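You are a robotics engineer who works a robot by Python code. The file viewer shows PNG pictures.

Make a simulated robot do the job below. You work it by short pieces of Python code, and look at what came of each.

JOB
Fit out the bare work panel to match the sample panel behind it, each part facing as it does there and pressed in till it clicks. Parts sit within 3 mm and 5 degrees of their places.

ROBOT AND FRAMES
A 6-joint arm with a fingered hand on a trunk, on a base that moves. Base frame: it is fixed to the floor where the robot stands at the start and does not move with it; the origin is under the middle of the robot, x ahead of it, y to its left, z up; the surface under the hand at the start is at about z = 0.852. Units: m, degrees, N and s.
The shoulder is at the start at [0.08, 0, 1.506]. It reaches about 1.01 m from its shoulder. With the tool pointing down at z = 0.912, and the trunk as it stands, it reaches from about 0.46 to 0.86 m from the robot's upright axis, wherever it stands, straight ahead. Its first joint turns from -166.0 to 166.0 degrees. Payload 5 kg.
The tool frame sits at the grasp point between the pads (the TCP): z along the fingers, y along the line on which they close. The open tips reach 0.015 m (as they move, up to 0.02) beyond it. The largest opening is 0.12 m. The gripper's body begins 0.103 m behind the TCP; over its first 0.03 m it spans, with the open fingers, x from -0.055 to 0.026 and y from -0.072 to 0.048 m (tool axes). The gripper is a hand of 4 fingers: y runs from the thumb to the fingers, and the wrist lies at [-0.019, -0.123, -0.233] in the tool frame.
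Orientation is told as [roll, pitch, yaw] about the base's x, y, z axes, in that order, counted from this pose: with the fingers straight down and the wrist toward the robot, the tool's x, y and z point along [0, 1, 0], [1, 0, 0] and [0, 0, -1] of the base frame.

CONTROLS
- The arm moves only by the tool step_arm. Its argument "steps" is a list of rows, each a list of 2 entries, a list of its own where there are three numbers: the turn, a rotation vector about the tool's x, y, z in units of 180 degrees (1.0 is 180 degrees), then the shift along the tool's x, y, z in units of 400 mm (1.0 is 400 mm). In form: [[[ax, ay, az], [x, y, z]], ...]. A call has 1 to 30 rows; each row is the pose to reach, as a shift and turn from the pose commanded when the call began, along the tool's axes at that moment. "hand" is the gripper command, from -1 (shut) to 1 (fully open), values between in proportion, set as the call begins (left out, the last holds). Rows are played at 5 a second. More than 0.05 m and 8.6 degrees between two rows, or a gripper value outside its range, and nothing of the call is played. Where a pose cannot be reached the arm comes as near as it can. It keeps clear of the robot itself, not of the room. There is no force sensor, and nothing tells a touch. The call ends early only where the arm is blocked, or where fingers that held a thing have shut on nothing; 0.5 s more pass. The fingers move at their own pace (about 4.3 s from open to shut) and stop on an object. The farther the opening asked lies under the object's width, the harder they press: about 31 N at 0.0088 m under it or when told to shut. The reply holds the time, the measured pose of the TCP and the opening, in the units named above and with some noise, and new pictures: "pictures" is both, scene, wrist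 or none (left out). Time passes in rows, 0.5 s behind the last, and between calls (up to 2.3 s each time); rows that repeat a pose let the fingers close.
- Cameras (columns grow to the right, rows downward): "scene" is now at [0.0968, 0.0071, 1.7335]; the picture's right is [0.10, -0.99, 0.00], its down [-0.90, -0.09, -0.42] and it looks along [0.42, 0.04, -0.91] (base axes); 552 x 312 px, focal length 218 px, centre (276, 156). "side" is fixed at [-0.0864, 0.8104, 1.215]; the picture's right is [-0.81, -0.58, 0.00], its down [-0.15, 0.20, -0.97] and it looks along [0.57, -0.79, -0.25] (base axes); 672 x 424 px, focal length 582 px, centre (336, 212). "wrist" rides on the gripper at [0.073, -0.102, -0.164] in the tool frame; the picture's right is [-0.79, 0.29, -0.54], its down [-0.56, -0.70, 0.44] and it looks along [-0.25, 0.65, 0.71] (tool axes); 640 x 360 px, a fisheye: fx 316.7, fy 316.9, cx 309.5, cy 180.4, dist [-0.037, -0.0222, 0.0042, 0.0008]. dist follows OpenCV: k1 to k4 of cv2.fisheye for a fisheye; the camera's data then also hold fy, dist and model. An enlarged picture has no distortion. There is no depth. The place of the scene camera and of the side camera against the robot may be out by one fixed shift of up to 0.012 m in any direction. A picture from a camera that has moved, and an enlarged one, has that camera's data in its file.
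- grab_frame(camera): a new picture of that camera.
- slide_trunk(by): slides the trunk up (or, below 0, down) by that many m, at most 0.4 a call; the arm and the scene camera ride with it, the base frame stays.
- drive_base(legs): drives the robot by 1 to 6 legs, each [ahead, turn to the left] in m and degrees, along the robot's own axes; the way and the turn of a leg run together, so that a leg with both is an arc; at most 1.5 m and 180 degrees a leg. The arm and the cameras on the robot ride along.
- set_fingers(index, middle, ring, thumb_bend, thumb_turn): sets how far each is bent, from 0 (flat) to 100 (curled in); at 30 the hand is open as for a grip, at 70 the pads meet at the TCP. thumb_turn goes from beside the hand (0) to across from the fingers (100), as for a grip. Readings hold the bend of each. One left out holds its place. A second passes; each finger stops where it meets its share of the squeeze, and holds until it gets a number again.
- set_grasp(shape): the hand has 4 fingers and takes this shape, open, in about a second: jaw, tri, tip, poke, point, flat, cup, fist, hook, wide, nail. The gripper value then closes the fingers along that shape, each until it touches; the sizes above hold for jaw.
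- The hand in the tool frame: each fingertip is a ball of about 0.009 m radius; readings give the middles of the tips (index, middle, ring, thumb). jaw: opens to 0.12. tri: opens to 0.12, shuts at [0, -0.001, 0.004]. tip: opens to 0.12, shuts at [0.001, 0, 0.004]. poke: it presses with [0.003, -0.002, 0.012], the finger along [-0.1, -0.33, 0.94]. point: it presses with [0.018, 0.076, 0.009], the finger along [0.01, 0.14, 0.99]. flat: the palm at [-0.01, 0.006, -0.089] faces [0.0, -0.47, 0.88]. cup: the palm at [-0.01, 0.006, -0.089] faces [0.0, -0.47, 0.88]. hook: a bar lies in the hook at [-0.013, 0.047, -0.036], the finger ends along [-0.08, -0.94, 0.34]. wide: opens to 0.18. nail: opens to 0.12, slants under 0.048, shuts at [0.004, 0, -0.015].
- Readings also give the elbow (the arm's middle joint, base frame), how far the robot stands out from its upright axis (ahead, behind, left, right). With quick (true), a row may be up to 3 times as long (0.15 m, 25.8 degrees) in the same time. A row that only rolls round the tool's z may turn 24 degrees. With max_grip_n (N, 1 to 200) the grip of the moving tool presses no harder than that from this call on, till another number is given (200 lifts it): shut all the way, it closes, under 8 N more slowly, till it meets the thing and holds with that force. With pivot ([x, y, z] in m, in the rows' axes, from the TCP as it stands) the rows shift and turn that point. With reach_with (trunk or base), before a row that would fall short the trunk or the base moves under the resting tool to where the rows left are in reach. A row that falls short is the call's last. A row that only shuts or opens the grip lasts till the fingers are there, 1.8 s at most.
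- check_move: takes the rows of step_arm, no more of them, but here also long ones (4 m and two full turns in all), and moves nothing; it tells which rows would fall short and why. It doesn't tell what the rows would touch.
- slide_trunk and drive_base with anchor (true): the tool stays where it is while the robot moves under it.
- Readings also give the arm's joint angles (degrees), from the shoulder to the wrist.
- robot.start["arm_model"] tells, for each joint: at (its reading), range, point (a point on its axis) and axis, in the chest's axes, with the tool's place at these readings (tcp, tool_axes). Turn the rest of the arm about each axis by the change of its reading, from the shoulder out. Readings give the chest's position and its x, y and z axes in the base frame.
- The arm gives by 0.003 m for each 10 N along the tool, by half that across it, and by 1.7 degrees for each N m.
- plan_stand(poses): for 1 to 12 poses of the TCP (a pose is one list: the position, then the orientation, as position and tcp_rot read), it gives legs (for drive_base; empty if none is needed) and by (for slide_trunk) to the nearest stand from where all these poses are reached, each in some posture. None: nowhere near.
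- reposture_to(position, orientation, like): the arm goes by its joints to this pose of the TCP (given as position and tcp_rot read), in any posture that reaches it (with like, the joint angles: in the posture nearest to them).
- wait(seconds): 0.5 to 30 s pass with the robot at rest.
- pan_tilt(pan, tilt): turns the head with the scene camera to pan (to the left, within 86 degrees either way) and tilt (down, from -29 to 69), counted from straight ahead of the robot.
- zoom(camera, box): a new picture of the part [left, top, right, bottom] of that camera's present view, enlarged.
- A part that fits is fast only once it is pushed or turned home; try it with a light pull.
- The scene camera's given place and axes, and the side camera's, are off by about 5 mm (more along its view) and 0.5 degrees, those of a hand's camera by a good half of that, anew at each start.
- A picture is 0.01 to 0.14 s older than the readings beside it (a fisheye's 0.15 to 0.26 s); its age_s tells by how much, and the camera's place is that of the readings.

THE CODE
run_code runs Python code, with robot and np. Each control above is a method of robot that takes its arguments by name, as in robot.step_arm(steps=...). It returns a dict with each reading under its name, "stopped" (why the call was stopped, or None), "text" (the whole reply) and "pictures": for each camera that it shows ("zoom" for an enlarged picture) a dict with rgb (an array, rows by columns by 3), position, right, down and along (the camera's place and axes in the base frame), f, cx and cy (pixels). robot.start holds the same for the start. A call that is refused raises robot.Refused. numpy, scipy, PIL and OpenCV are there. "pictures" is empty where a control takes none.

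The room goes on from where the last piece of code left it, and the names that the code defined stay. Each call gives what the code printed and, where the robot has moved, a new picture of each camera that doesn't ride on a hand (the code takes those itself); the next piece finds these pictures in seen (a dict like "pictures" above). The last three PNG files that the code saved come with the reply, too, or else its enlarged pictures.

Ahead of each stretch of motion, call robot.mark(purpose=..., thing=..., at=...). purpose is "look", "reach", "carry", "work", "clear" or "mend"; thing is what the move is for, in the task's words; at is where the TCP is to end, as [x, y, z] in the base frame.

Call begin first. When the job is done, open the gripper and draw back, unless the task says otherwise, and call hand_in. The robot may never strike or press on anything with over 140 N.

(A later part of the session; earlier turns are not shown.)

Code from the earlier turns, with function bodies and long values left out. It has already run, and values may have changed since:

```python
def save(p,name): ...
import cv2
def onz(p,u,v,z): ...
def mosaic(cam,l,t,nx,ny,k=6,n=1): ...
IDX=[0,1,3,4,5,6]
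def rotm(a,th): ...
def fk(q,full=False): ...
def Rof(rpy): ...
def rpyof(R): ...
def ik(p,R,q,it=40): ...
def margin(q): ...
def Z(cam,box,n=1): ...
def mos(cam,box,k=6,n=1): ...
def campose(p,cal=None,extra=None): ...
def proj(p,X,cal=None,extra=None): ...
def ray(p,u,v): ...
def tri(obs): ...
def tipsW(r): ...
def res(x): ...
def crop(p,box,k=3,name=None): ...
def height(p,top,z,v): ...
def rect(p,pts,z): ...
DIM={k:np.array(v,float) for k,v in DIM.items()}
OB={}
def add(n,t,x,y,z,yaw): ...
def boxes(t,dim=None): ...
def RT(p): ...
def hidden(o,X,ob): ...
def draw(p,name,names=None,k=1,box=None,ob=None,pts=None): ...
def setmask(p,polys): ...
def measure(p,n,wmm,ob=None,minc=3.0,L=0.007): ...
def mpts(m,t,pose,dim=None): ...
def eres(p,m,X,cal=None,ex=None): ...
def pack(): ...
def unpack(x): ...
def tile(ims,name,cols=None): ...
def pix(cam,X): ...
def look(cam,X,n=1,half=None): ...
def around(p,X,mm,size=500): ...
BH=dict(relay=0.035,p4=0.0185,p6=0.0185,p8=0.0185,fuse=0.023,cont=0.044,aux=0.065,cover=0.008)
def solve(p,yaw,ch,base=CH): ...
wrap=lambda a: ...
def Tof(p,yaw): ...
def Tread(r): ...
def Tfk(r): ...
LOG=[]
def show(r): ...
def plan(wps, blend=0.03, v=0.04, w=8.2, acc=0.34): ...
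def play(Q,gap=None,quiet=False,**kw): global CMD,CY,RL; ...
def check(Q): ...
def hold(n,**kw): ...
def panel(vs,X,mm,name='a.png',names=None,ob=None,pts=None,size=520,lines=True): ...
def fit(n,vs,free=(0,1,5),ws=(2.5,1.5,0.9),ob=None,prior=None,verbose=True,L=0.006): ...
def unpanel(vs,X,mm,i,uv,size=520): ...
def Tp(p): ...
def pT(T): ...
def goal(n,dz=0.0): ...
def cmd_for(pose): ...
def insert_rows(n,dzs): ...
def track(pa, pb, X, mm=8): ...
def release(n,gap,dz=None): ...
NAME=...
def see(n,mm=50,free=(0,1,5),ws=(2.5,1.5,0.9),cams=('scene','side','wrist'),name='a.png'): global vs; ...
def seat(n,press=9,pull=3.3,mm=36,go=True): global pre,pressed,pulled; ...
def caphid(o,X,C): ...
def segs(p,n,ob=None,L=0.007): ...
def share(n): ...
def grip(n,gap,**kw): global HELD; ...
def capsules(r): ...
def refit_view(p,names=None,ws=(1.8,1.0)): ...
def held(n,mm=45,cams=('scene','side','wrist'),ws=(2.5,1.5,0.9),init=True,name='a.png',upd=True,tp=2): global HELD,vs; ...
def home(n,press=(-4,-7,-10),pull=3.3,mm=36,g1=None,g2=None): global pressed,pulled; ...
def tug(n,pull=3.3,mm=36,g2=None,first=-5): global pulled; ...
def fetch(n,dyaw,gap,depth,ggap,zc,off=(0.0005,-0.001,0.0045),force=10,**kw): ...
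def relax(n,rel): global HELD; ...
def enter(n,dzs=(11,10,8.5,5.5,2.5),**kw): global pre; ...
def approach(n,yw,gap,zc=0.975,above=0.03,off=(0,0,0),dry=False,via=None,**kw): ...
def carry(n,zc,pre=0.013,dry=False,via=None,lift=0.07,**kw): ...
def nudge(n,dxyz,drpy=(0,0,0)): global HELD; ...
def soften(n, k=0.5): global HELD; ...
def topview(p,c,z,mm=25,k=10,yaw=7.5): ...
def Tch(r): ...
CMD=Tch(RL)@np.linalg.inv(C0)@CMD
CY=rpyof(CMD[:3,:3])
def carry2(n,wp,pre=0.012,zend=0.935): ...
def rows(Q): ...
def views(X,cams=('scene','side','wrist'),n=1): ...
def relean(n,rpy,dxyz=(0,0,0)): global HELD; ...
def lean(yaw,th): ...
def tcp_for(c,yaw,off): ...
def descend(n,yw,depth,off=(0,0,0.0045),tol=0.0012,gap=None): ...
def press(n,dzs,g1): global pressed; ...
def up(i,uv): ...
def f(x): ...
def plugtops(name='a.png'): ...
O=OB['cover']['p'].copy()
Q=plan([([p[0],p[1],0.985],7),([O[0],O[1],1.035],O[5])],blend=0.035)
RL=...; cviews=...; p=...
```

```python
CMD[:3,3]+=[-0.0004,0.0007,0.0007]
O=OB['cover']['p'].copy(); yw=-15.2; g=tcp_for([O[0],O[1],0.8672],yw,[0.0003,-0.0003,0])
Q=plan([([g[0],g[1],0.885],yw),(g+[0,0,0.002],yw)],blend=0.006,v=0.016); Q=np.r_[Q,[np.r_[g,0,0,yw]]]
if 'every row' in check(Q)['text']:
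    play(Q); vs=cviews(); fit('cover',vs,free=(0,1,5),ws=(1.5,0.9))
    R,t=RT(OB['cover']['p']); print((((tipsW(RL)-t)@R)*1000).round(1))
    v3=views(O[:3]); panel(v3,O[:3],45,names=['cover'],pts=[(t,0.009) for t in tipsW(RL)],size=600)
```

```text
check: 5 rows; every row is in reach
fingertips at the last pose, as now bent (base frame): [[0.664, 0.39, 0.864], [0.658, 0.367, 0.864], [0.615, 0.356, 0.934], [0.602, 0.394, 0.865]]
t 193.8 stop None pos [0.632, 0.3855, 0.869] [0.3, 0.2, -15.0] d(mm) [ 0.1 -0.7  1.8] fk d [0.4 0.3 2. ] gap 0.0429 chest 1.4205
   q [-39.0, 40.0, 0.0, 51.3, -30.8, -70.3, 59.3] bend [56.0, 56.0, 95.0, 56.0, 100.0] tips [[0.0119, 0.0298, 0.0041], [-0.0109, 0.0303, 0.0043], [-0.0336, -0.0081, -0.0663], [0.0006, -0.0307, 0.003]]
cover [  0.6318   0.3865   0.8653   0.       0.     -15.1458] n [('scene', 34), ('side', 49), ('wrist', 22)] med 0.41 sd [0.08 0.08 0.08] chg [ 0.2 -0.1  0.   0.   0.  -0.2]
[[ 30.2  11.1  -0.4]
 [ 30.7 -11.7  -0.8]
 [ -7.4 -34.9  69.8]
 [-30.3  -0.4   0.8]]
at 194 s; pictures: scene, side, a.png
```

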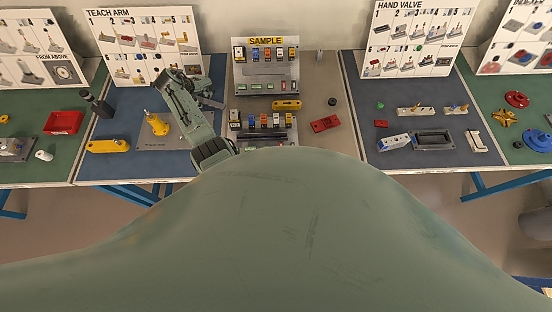

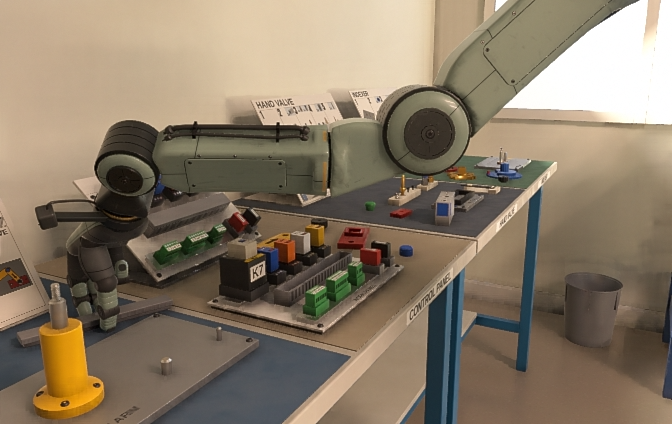

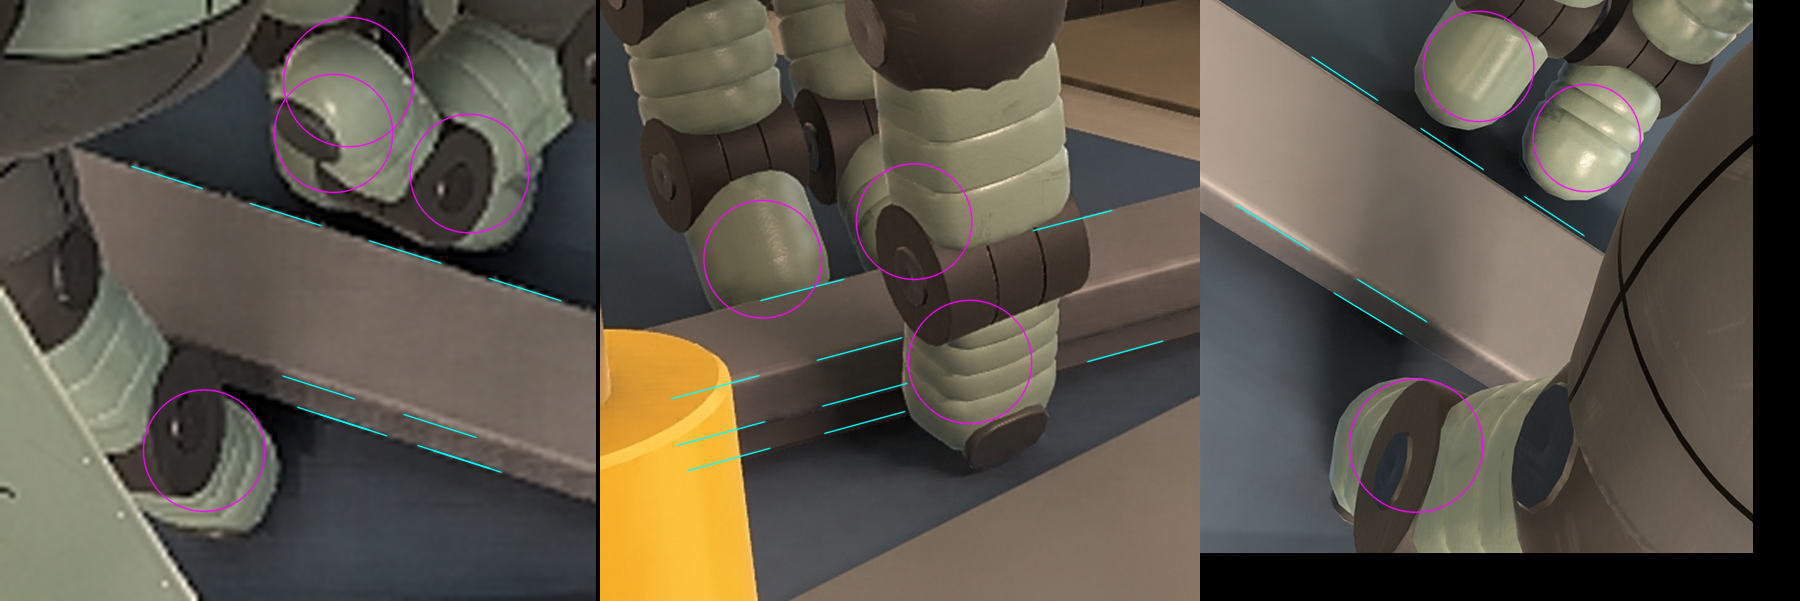

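```python
hold(1,gap=0.012)
vs=cviews(); fit('cover',vs,free=range(6),prior=[0.005,0.005,0.002,2,4,5])
R,t=RT(OB['cover']['p']); print((((tipsW(RL)-t)@R)*1000).round(1))
v3=views(O[:3]); panel(v3,O[:3],45,names=['cover'],pts=[(t,0.009) for t in tipsW(RL)],size=600)
draw(vs[1],'b.png',names=['cover']);
```

```text
t 195.1 stop None pos [0.632, 0.3855, 0.8691] [0.4, 0.2, -15.1] d(mm) [ 0.1 -0.7  1.9] fk d [0.6 0.6 2.7] gap 0.0228 chest 1.4204
   q [-39.0, 40.0, 0.0, 51.4, -30.8, -70.3, 59.3] bend [63.0, 63.0, 99.0, 62.0, 100.0] tips [[0.0111, 0.0199, 0.0044], [-0.0123, 0.0194, 0.0033], [-0.0339, -0.0085, -0.0716], [-0.0002, -0.0195, 0.0023]]
cover [  0.6321   0.3863   0.8657  -0.2543   0.4732 -16.2405] n [('scene', 31), ('side', 49), ('wrist', 20)] med 0.43 sd [0.15 0.09 0.1  0.07 0.34 0.13] chg [ 0.3 -0.2  0.4 -0.3  0.5 -1.1]
[[ 19.8  10.8  -0.8]
 [ 19.7 -12.6   0.1]
 [ -8.1 -35.6  74.6]
 [-19.4  -1.3   1. ]]
at 195 s; pictures: scene, side, a.png, b.png
```

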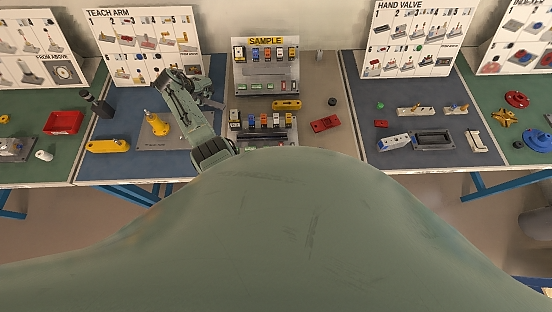

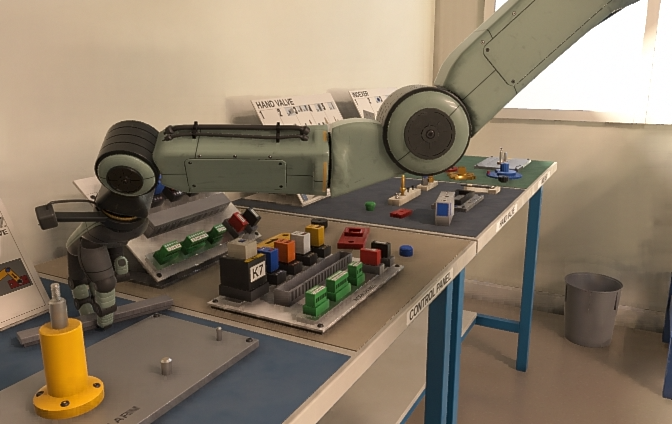

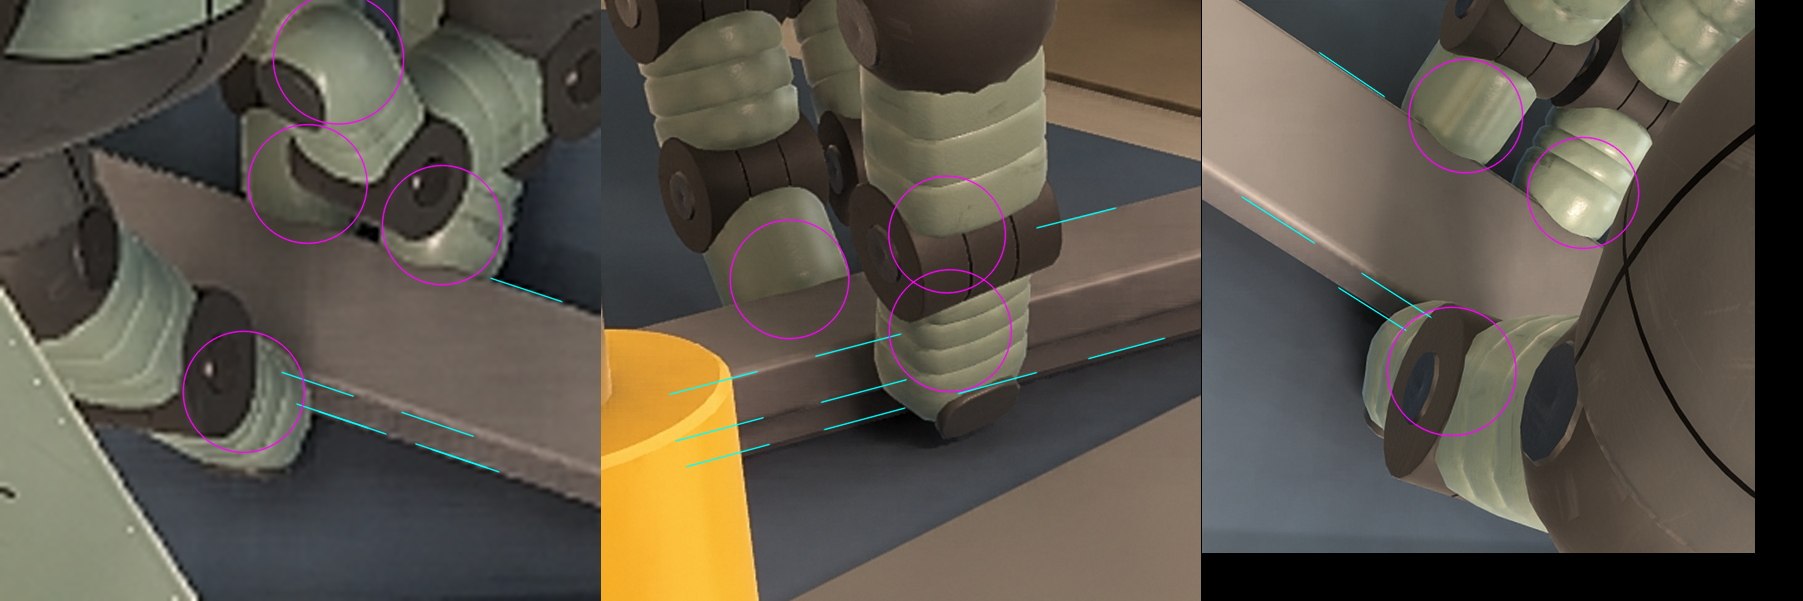

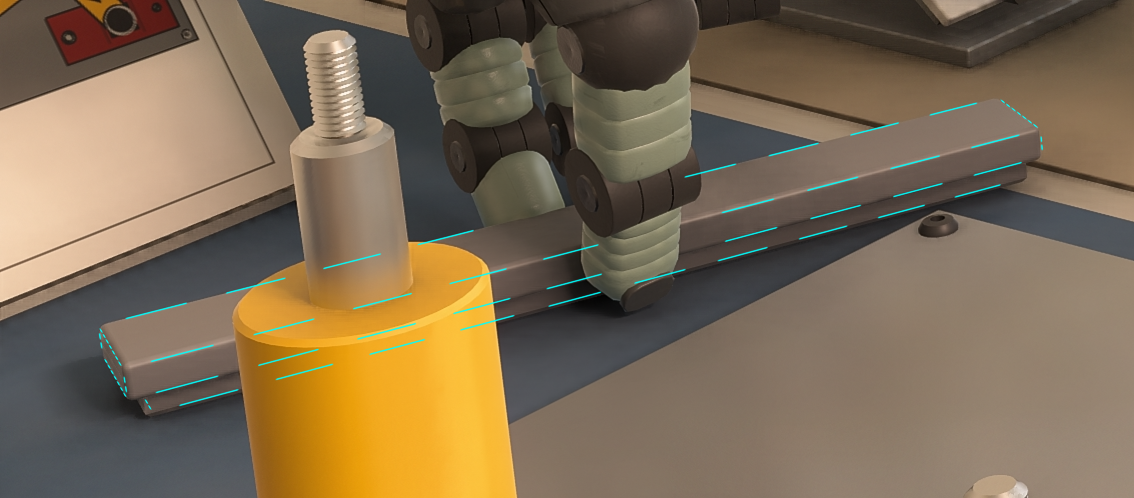

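```python
HELD=np.linalg.inv(CMD)@Tp(OB['cover']['p'])
robot.mark(purpose='carry',thing=NAME['cover'],at=cmd_for(goal('cover'))[0].tolist())
p=CMD[:3,3].copy(); play([np.r_[p+[0,0,z],CY] for z in (0.004,0.011,0.018,0.02)])
OB['cover']['p']=pT(CMD@HELD)
vs=cviews(); fit('cover',vs,free=range(6),prior=[0.005,0.005,0.003,3,5,5],ws=(4,2.5,1.5,0.9))
R,t=RT(OB['cover']['p']); print((((tipsW(RL)-t)@R)*1000).round(1))
v3=views(t); panel(v3,t,45,names=['cover'],pts=[(t,0.009) for t in tipsW(RL)],size=600)
draw(vs[1],'b.png',names=['cover']);
```

```text
t 196.2 stop None pos [0.6311, 0.3858, 0.8893] [0.4, 0.1, -15.1] d(mm) [-0.8 -0.4  2.1] fk d [ 0.4 -0.2  2.2] gap 0.0216 chest 1.4205
   q [-39.0, 39.7, 0.0, 55.2, -30.3, -73.4, 57.4] bend [63.0, 63.0, 100.0, 62.0, 100.0] tips [[0.011, 0.0202, 0.0051], [-0.0109, 0.0198, 0.0038], [-0.0323, -0.0048, -0.0774], [-0.0002, -0.0195, 0.0023]]
cover [  0.6313   0.3871   0.8861  -0.4227   0.5024 -14.4197] n [('scene', 30), ('side', 51), ('wrist', 14)] med 0.39 sd [0.13 0.09 0.09 0.06 0.29 0.11] chg [-0.9  0.8  0.4 -0.2  0.   1.8]
[[ 20.5   9.5  -1.6]
 [ 19.8 -12.4  -0.7]
 [ -5.6 -34.7  80.1]
 [-19.3  -1.3   0.7]]
at 196 s; pictures: scene, side, a.png, b.png
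```

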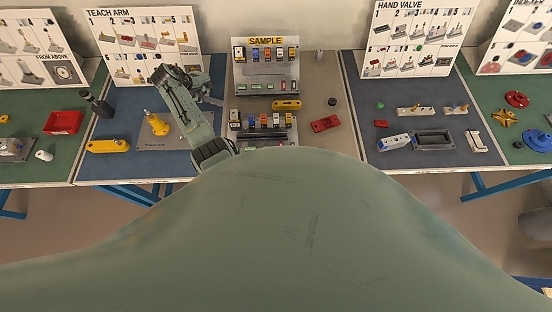

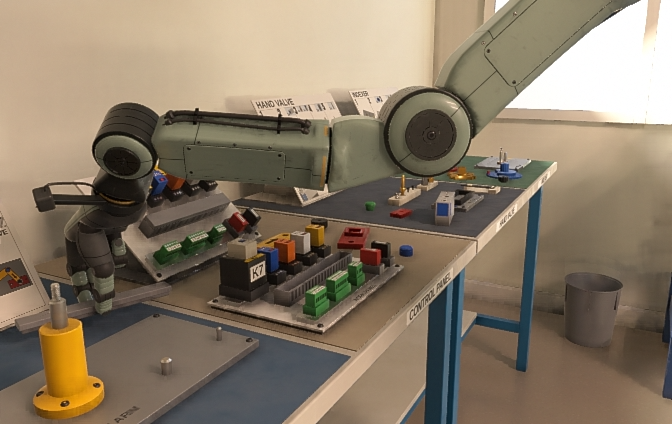

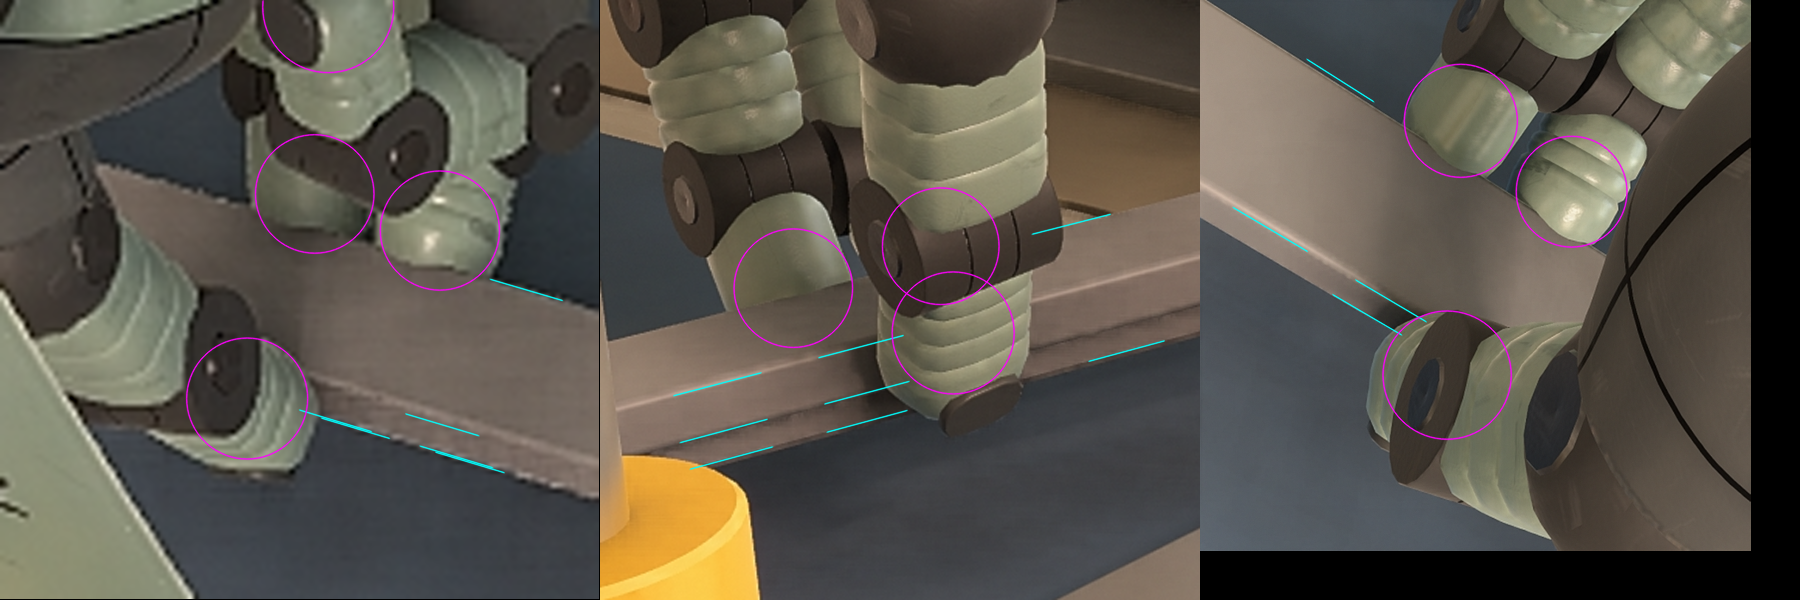

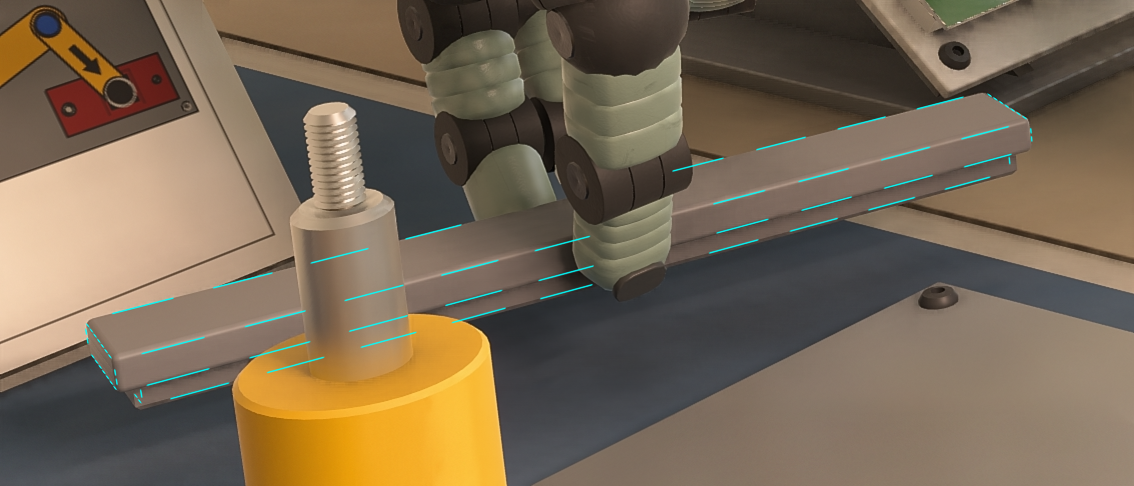

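```python
OB['cover']['p'][5]=-15.0; OB['cover']['p'][4]=0.0
HELD=np.linalg.inv(CMD)@Tp(OB['cover']['p']); BH['cover']=0.0075
e,ey=cmd_for(goal('cover',0.0115)); p=CMD[:3,3].copy(); print(e,ey)
Q=np.r_[plan([([p[0],p[1],0.985],CY),([e[0],e[1],0.985],ey),(e+[0,0,0.001],ey)],blend=0.03,v=0.035),[np.r_[e,ey]]]
if 'every row' in check(Q)['text']:
    play(Q,max_grip_n=16)
    def cheld(init=True,upd=True,ws=(4,2.5,1.5,0.9)):
        global vs,HELD
        if init: OB['cover']['p']=pT(CMD@HELD)
        vs=cviews(); refit_view(vs[2]); fit('cover',vs,free=range(6),prior=[0.005,0.005,0.003,3,2,5],ws=ws)
        Tg=np.linalg.inv(Tp(goal('cover')))@Tp(OB['cover']['p'])
        print('  ends u,v,z (mm): left',((Tg@[0,0.103,0,1])[:3]*1000-[0,103,0]).round(1),'right',((Tg@[0,-0.103,0,1])[:3]*1000+[0,103,0]).round(1),'ang',pT(Tg)[3:].round(2))
        if upd: HELD=np.linalg.inv(CMD)@Tp(OB['cover']['p'])
        for p,nm in zip(vs,'abc'): draw(p,nm+'.png',names=['cover','duct'],k={'scene':2,'side':1.5,'wrist':1.3}[p['cam']])
    cheld()
```

```text
[0.4658 0.1038 0.9052] [0.4227 0.0015 7.3   ]
check: 17 rows; every row is in reach
fingertips at the last pose, as now bent (base frame): [[0.485, 0.116, 0.9], [0.488, 0.094, 0.901], [0.466, 0.068, 0.981], [0.447, 0.1, 0.902]]
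t 199.8 stop None pos [0.465, 0.1023, 0.9057] [0.8, -0.4, 7.5] d(mm) [-0.8 -1.5  0.5] fk d [ 0.  -2.6  1.7] gap 0.0235 chest 1.4202
   q [-10.9, -3.0, 0.0, 121.2, -1.6, -80.9, 3.4] bend [63.0, 64.0, 100.0, 62.0, 100.0] tips [[0.0115, 0.02, 0.0038], [-0.0109, 0.0184, 0.0046], [-0.0323, -0.0048, -0.0774], [-0.0002, -0.0214, 0.003]]
  wrist refit 126 [ 0.7 -0.1 -0.4  0.7  0.1 -0.6]
cover [ 0.4644  0.102   0.9035 -0.3988 -1.7141  6.3457] n [('scene', 20), ('side', 47), ('wrist', 20)] med 0.5 sd [0.16 0.1  0.1  0.06 0.42 0.13] chg [-0.5 -2.4 -0.7 -0.4 -1.7 -1.2]
  ends u,v,z (mm): left [ 1.3 -2.3 10.1] right [-2.9 -2.3 11.6] ang [-0.4  -1.71 -1.15]
at 200 s; pictures: scene, side, a.png, b.png, c.png
```

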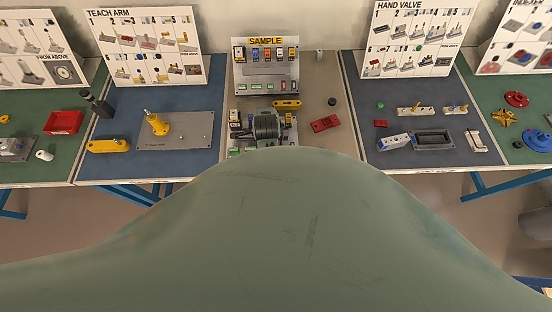

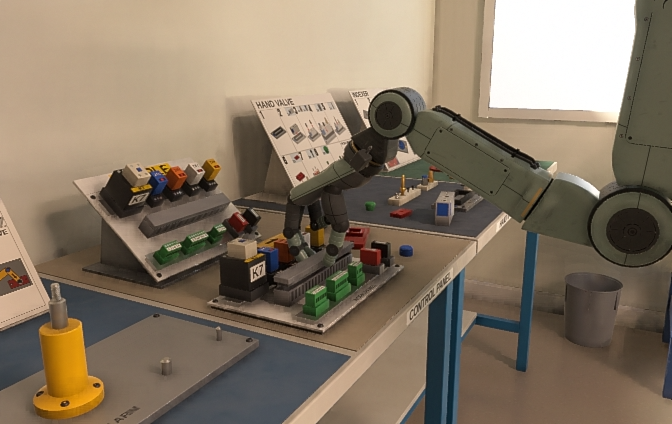

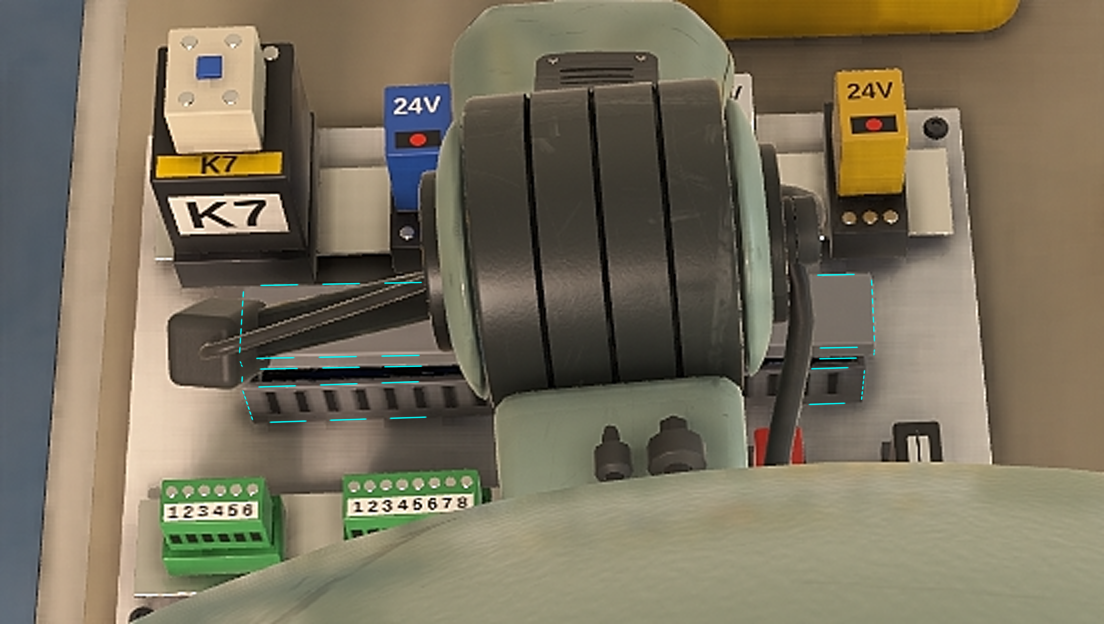

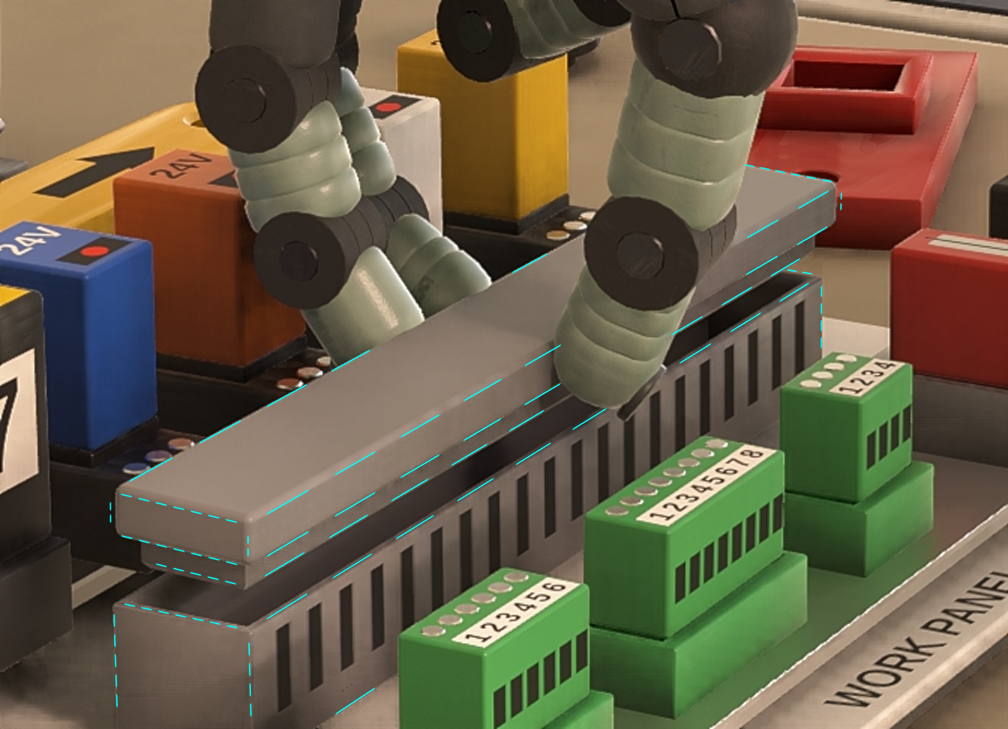

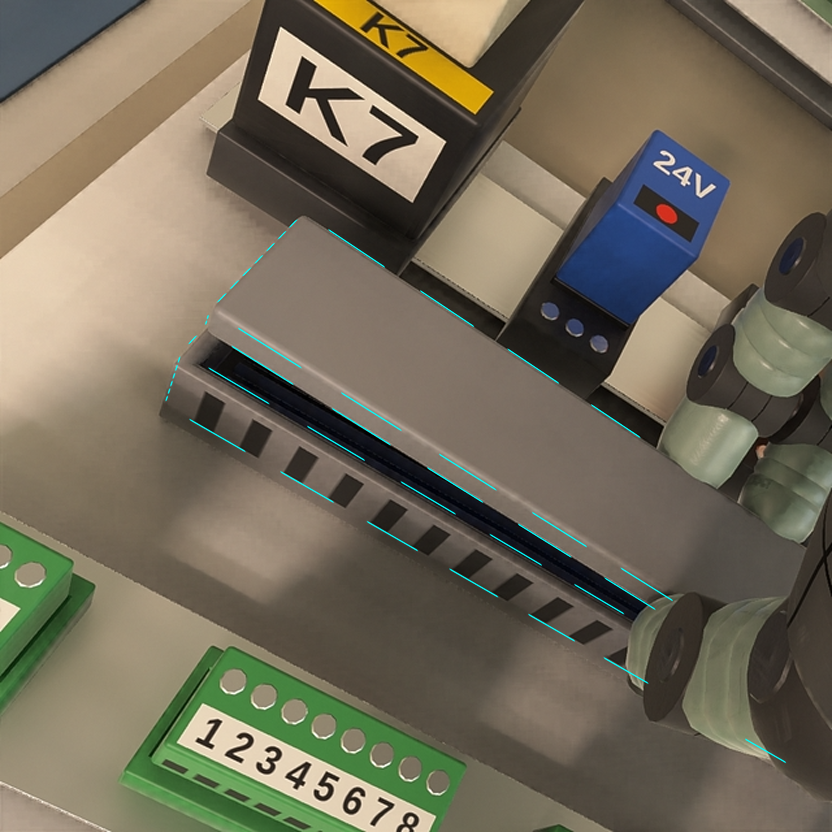

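```python
DIM['cover']=np.array([26.1,205.5,7.6,20.5,199.5,6.0])
fit('cover',vs,free=range(6),prior=[0.005,0.005,0.003,3,2,5],ws=(1.5,0.9))
OB['cover']['p'][4]*=0.6; HELD=np.linalg.inv(CMD)@Tp(OB['cover']['p'])
a=np.r_[CMD[:3,3],CY]; b=insert_rows('cover',[8.5])[0]
play([a+(b-a)*0.6,a+(b-a)*0.97,b]); cheld(ws=(2.5,1.5,0.9))
```

```text
cover [ 0.4643  0.102   0.9036 -0.2976 -3.4545  6.4922] n [('scene', 23), ('side', 45), ('wrist', 19)] med 0.41 sd [0.12 0.1  0.1  0.06 0.38 0.08] chg [-0.1  0.   0.1  0.1 -1.7  0.1]
t 200.5 stop None pos [0.4666, 0.1028, 0.9052] [1.2, 0.8, 8.3] d(mm) [ 0.3 -3.4  2.5] fk d [-0.4 -3.4  3.8] gap 0.0228 chest 1.4202
   q [-10.6, -2.0, 0.0, 120.5, -0.5, -82.5, 2.5] bend [64.0, 64.0, 100.0, 62.0, 100.0] tips [[0.0102, 0.0191, 0.0042], [-0.0114, 0.0181, 0.0034], [-0.0323, -0.0048, -0.0774], [-0.0003, -0.0224, 0.0024]]
  wrist refit 144 [-1.5  7.6  2.8 -1.1 -0.5 -0.2]
cover [ 0.4647  0.1037  0.9009  0.3372 -0.9429  6.1547] n [('scene', 22), ('side', 24), ('wrist', 15)] med 0.77 sd [0.14 0.11 0.12 0.06 0.85 0.11] chg [-0.2 -0.7 -0.2  0.3 -0.9 -1.3]
  ends u,v,z (mm): left [ 2.1 -0.7  8.9] right [-2.7 -0.6  7.7] ang [ 0.34 -0.94 -1.35]
at 201 s; pictures: scene, side, a.png, b.png, c.png
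```

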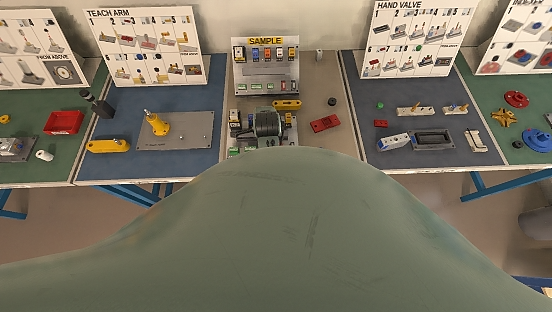

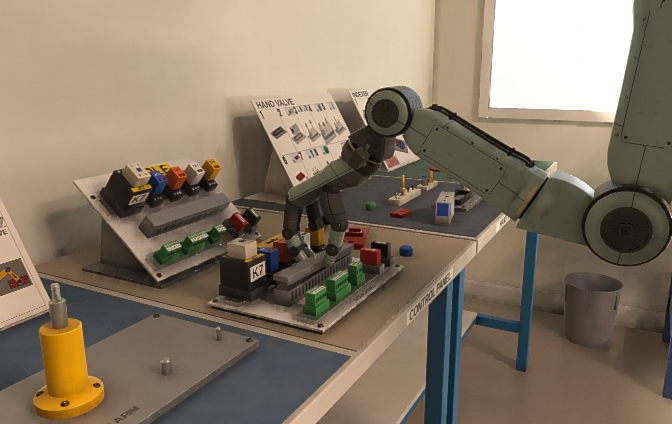

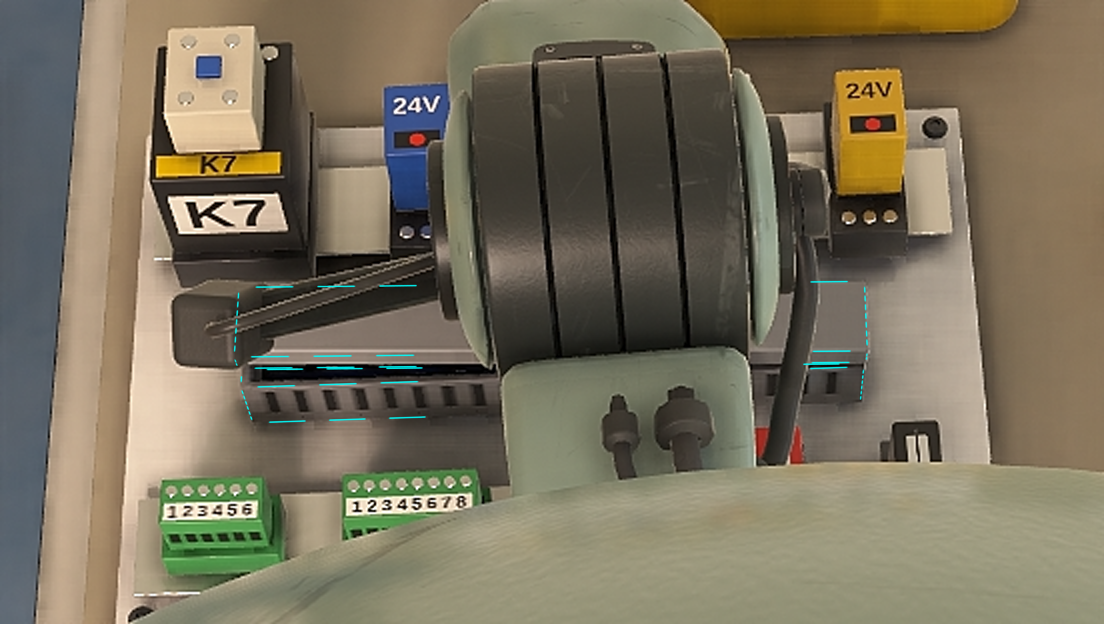

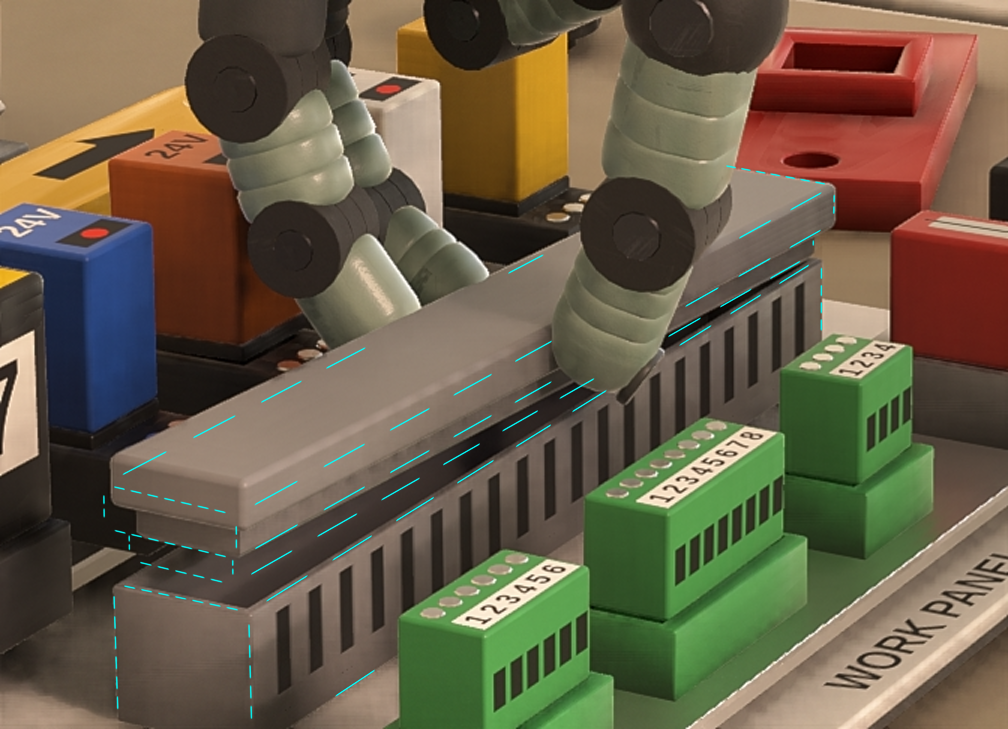

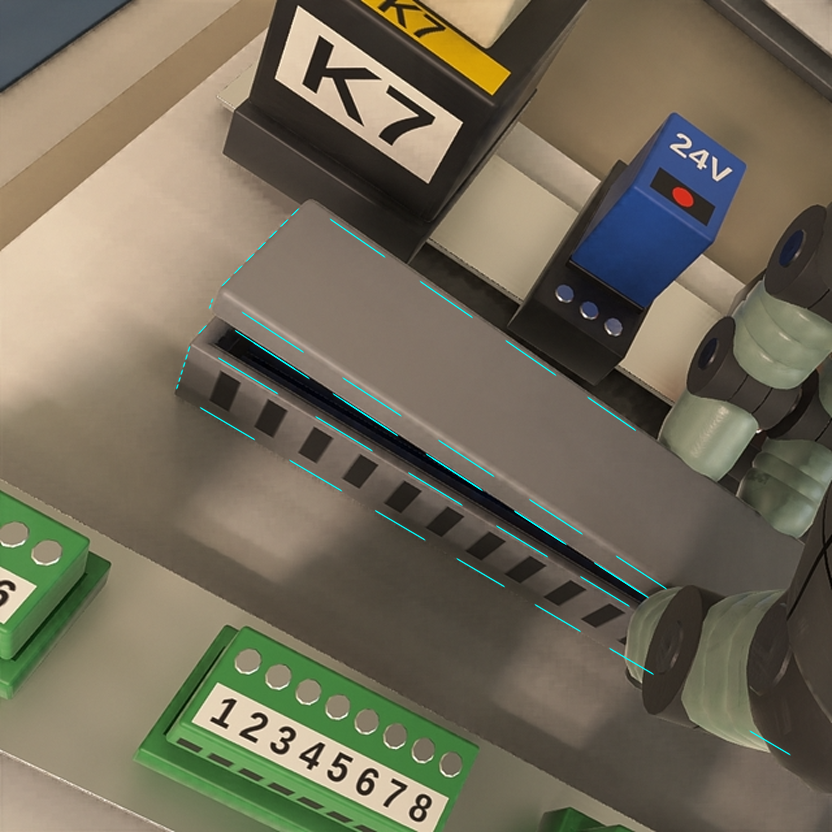

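```python
print(CMD[:3,3],CY)
RL=robot.wait(seconds=0.6); show(RL); cheld(ws=(4,2.5,1.5,0.9),upd=False)
```

```text
[0.4663 0.1062 0.9027] [0.7498 2.0697 8.3191]
t 201.1 stop None pos [0.4666, 0.1028, 0.9051] [1.2, 0.8, 8.3] d(mm) [ 0.3 -3.4  2.4] fk d [ 0.2 -3.   4.8] gap 0.0228 chest 1.4202
   q [-10.6, -2.0, 0.0, 120.6, -0.5, -82.4, 2.6] bend [64.0, 64.0, 100.0, 62.0, 100.0] tips [[0.0102, 0.0191, 0.0042], [-0.0114, 0.0181, 0.0034], [-0.0323, -0.0048, -0.0774], [-0.0003, -0.0224, 0.0024]]
  wrist refit 134 [ 0.8  0.1  1.2  0.1 -0.8 -0.1]
cover [ 0.4647  0.1041  0.9017  0.6509 -3.6616  5.7011] n [('scene', 22), ('side', 23), ('wrist', 19)] med 0.46 sd [0.13 0.12 0.14 0.1  0.73 0.09] chg [ 0.   0.5  0.8  0.3 -2.7 -0.5]
  ends u,v,z (mm): left [ 2.9 -0.2 10.3] right [-3.4 -0.1  7.9] ang [ 0.65 -3.66 -1.8 ]
at 201 s; pictures: scene, side, a.png, b.png, c.png
```

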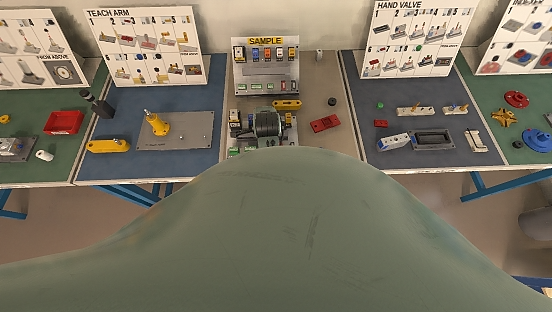

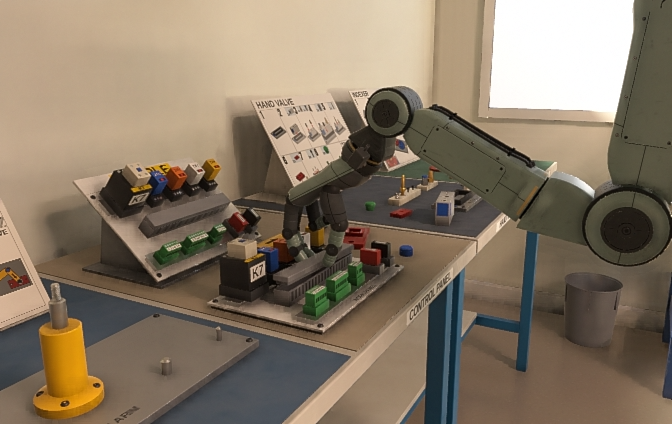

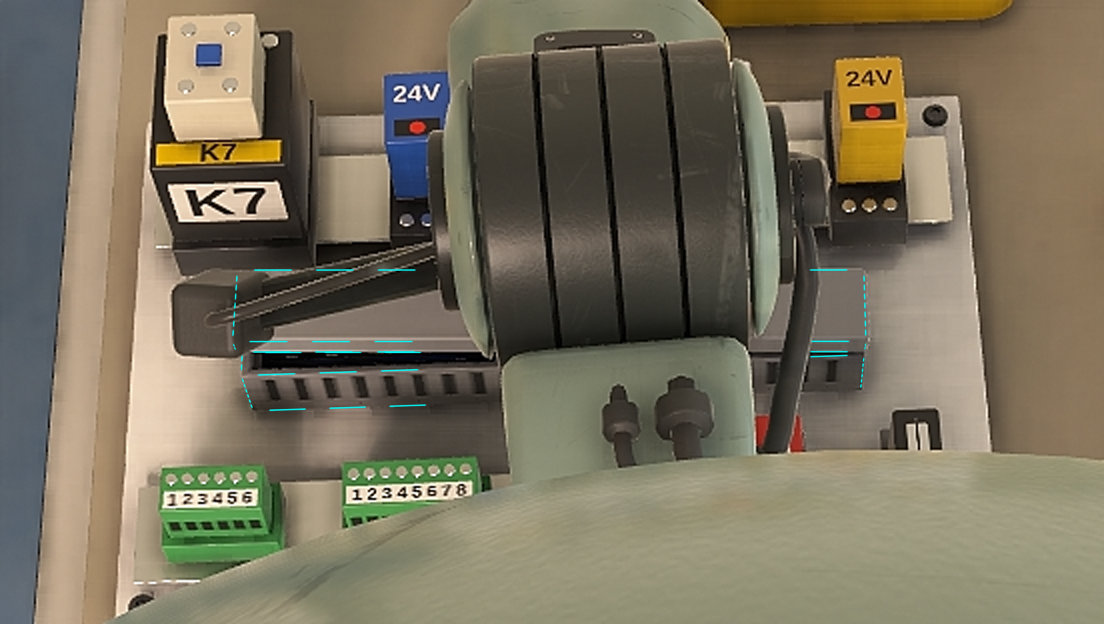

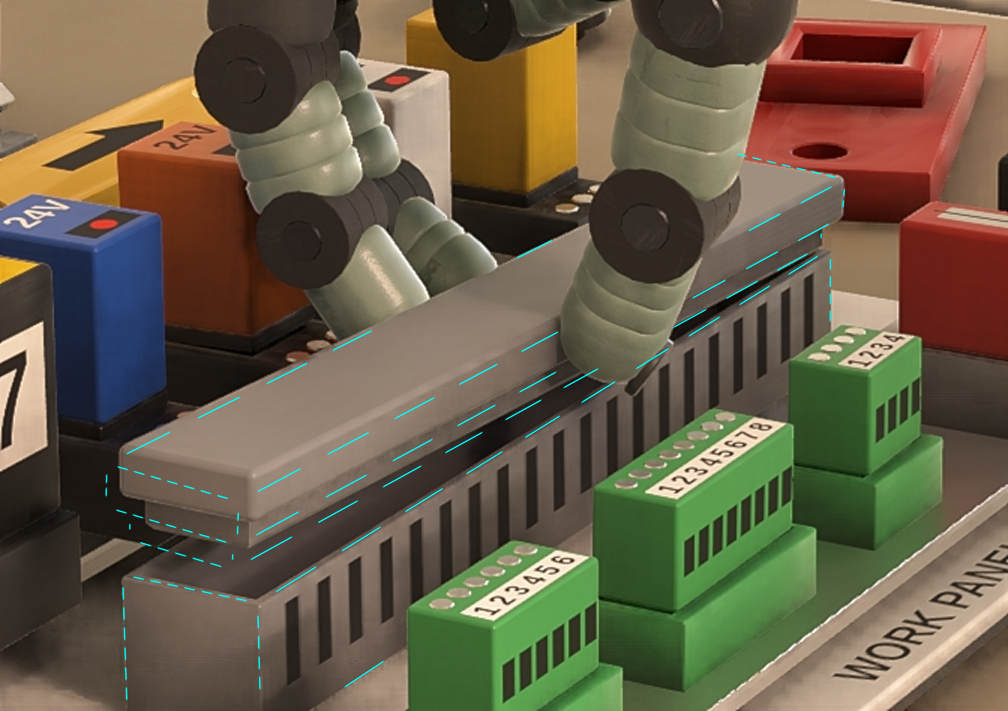

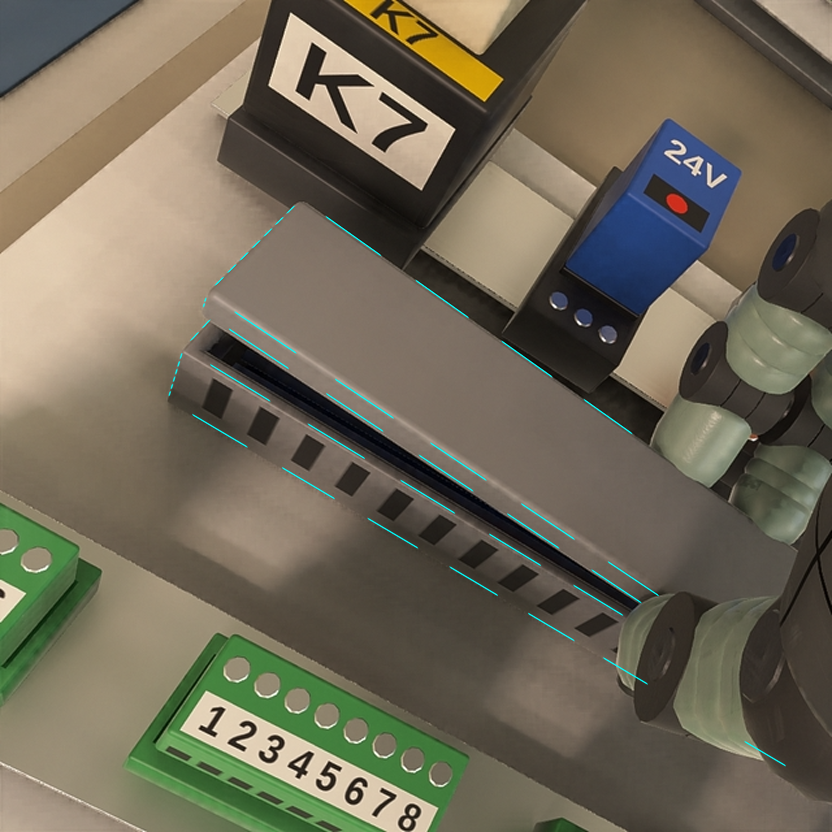

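```python
for T,r in LOG[-8:]:
    C=np.eye(4); C[:3,:3]=np.array(r['chest axes']).T; C[:3,3]=r['chest position']; Tc=np.linalg.inv(C)@T
    q,ok=ik(Tc[:3,3],Tc[:3,:3],r['joint angles']); print(r['t'],(np.array(r['joint angles'])-q).round(2)[IDX],((np.array(r['position'])-T[:3,3])*1000).round(1),(np.array(r['tcp_rot'])-rpyof(T[:3,:3])).round(1))
print(LOG[-1][1]['text'])
X=(Tp(OB['orange']['p'])@[-0.014,0,0,1])[:3]; v3=views(X,('side','wrist'),2); v3[1]['ex']=vs[2]['ex']
for p in v3: p.pop('caps')
panel(v3,X,40,names=['orange','white','blue'],size=750);
```

```text
185.8 [ 0.11 -0.16 -0.07  0.24  0.36 -0.16] [-0.1  0.7 -1.1] [ 0.1 -0.1  0.3]
187.4 [ 0.18 -0.25  0.46  0.28  0.22 -0.49] [0.4 0.2 1. ] [ 0.1 -0.2  0.4]
190.4 [ 0.01 -0.3   0.9   0.44 -0.31 -0.4 ] [-0.9  1.6  1.1] [0.3 0.2 0.1]
193.8 [ 0.15 -0.12  0.62  0.53 -0.14 -0.47] [ 0.1 -0.7  1.8] [0.3 0.2 0.2]
195.1 [ 0.15 -0.14  0.75  0.53 -0.15 -0.47] [ 0.1 -0.7  1.9] [0.4 0.2 0.1]
196.2 [ 0.16 -0.15  0.68  0.41 -0.17 -0.43] [-0.8 -0.4  2.1] [0.4 0.1 0.1]
199.8 [ 0.64 -0.26  0.41  0.65  0.3  -0.61] [-0.8 -1.5  0.5] [ 0.4 -0.4  0.2]
200.5 [ 0.72 -0.73  1.03  0.64  0.88 -0.54] [ 0.3 -3.4  2.5] [ 0.5 -1.3 -0. ]
t: 200.5
position: [0.4666, 0.1028, 0.9052]
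tcp_rot: [1.2, 0.8, 8.3]
finger_gap: 0.0228
shape: tri
bend: [64.0, 64.0, 100.0, 62.0, 100.0]
fingertips: [[0.0102, 0.0191, 0.0042], [-0.0114, 0.0181, 0.0034], [-0.0323, -0.0048, -0.0774], [-0.0003, -0.0224, 0.0024]]
joint angles: [-10.6, -2.0, 0.0, 120.5, -0.5, -82.5, 2.5]
elbow: [0.0406, 0.0067, 1.009]
joints allow a turn about the tool's z of: [70.0, -90.0]
trunk travel left (down, up): [-0.698, 0.142]
robot x, y, heading: [-0.0622, 0.0002, -0.1]
stands out: [0.599, 0.296, 0.338, 0.338]
chest position: [-0.0647, -0.0009, 1.4202]
chest axes: [[1.0, 0.0001, 0.0016], [-0.0001, 1.0, 0.0005], [-0.0016, -0.0005, 1.0]]
head pan, tilt: [6.0, 65.2]
at 201 s; pictures: a.png
```

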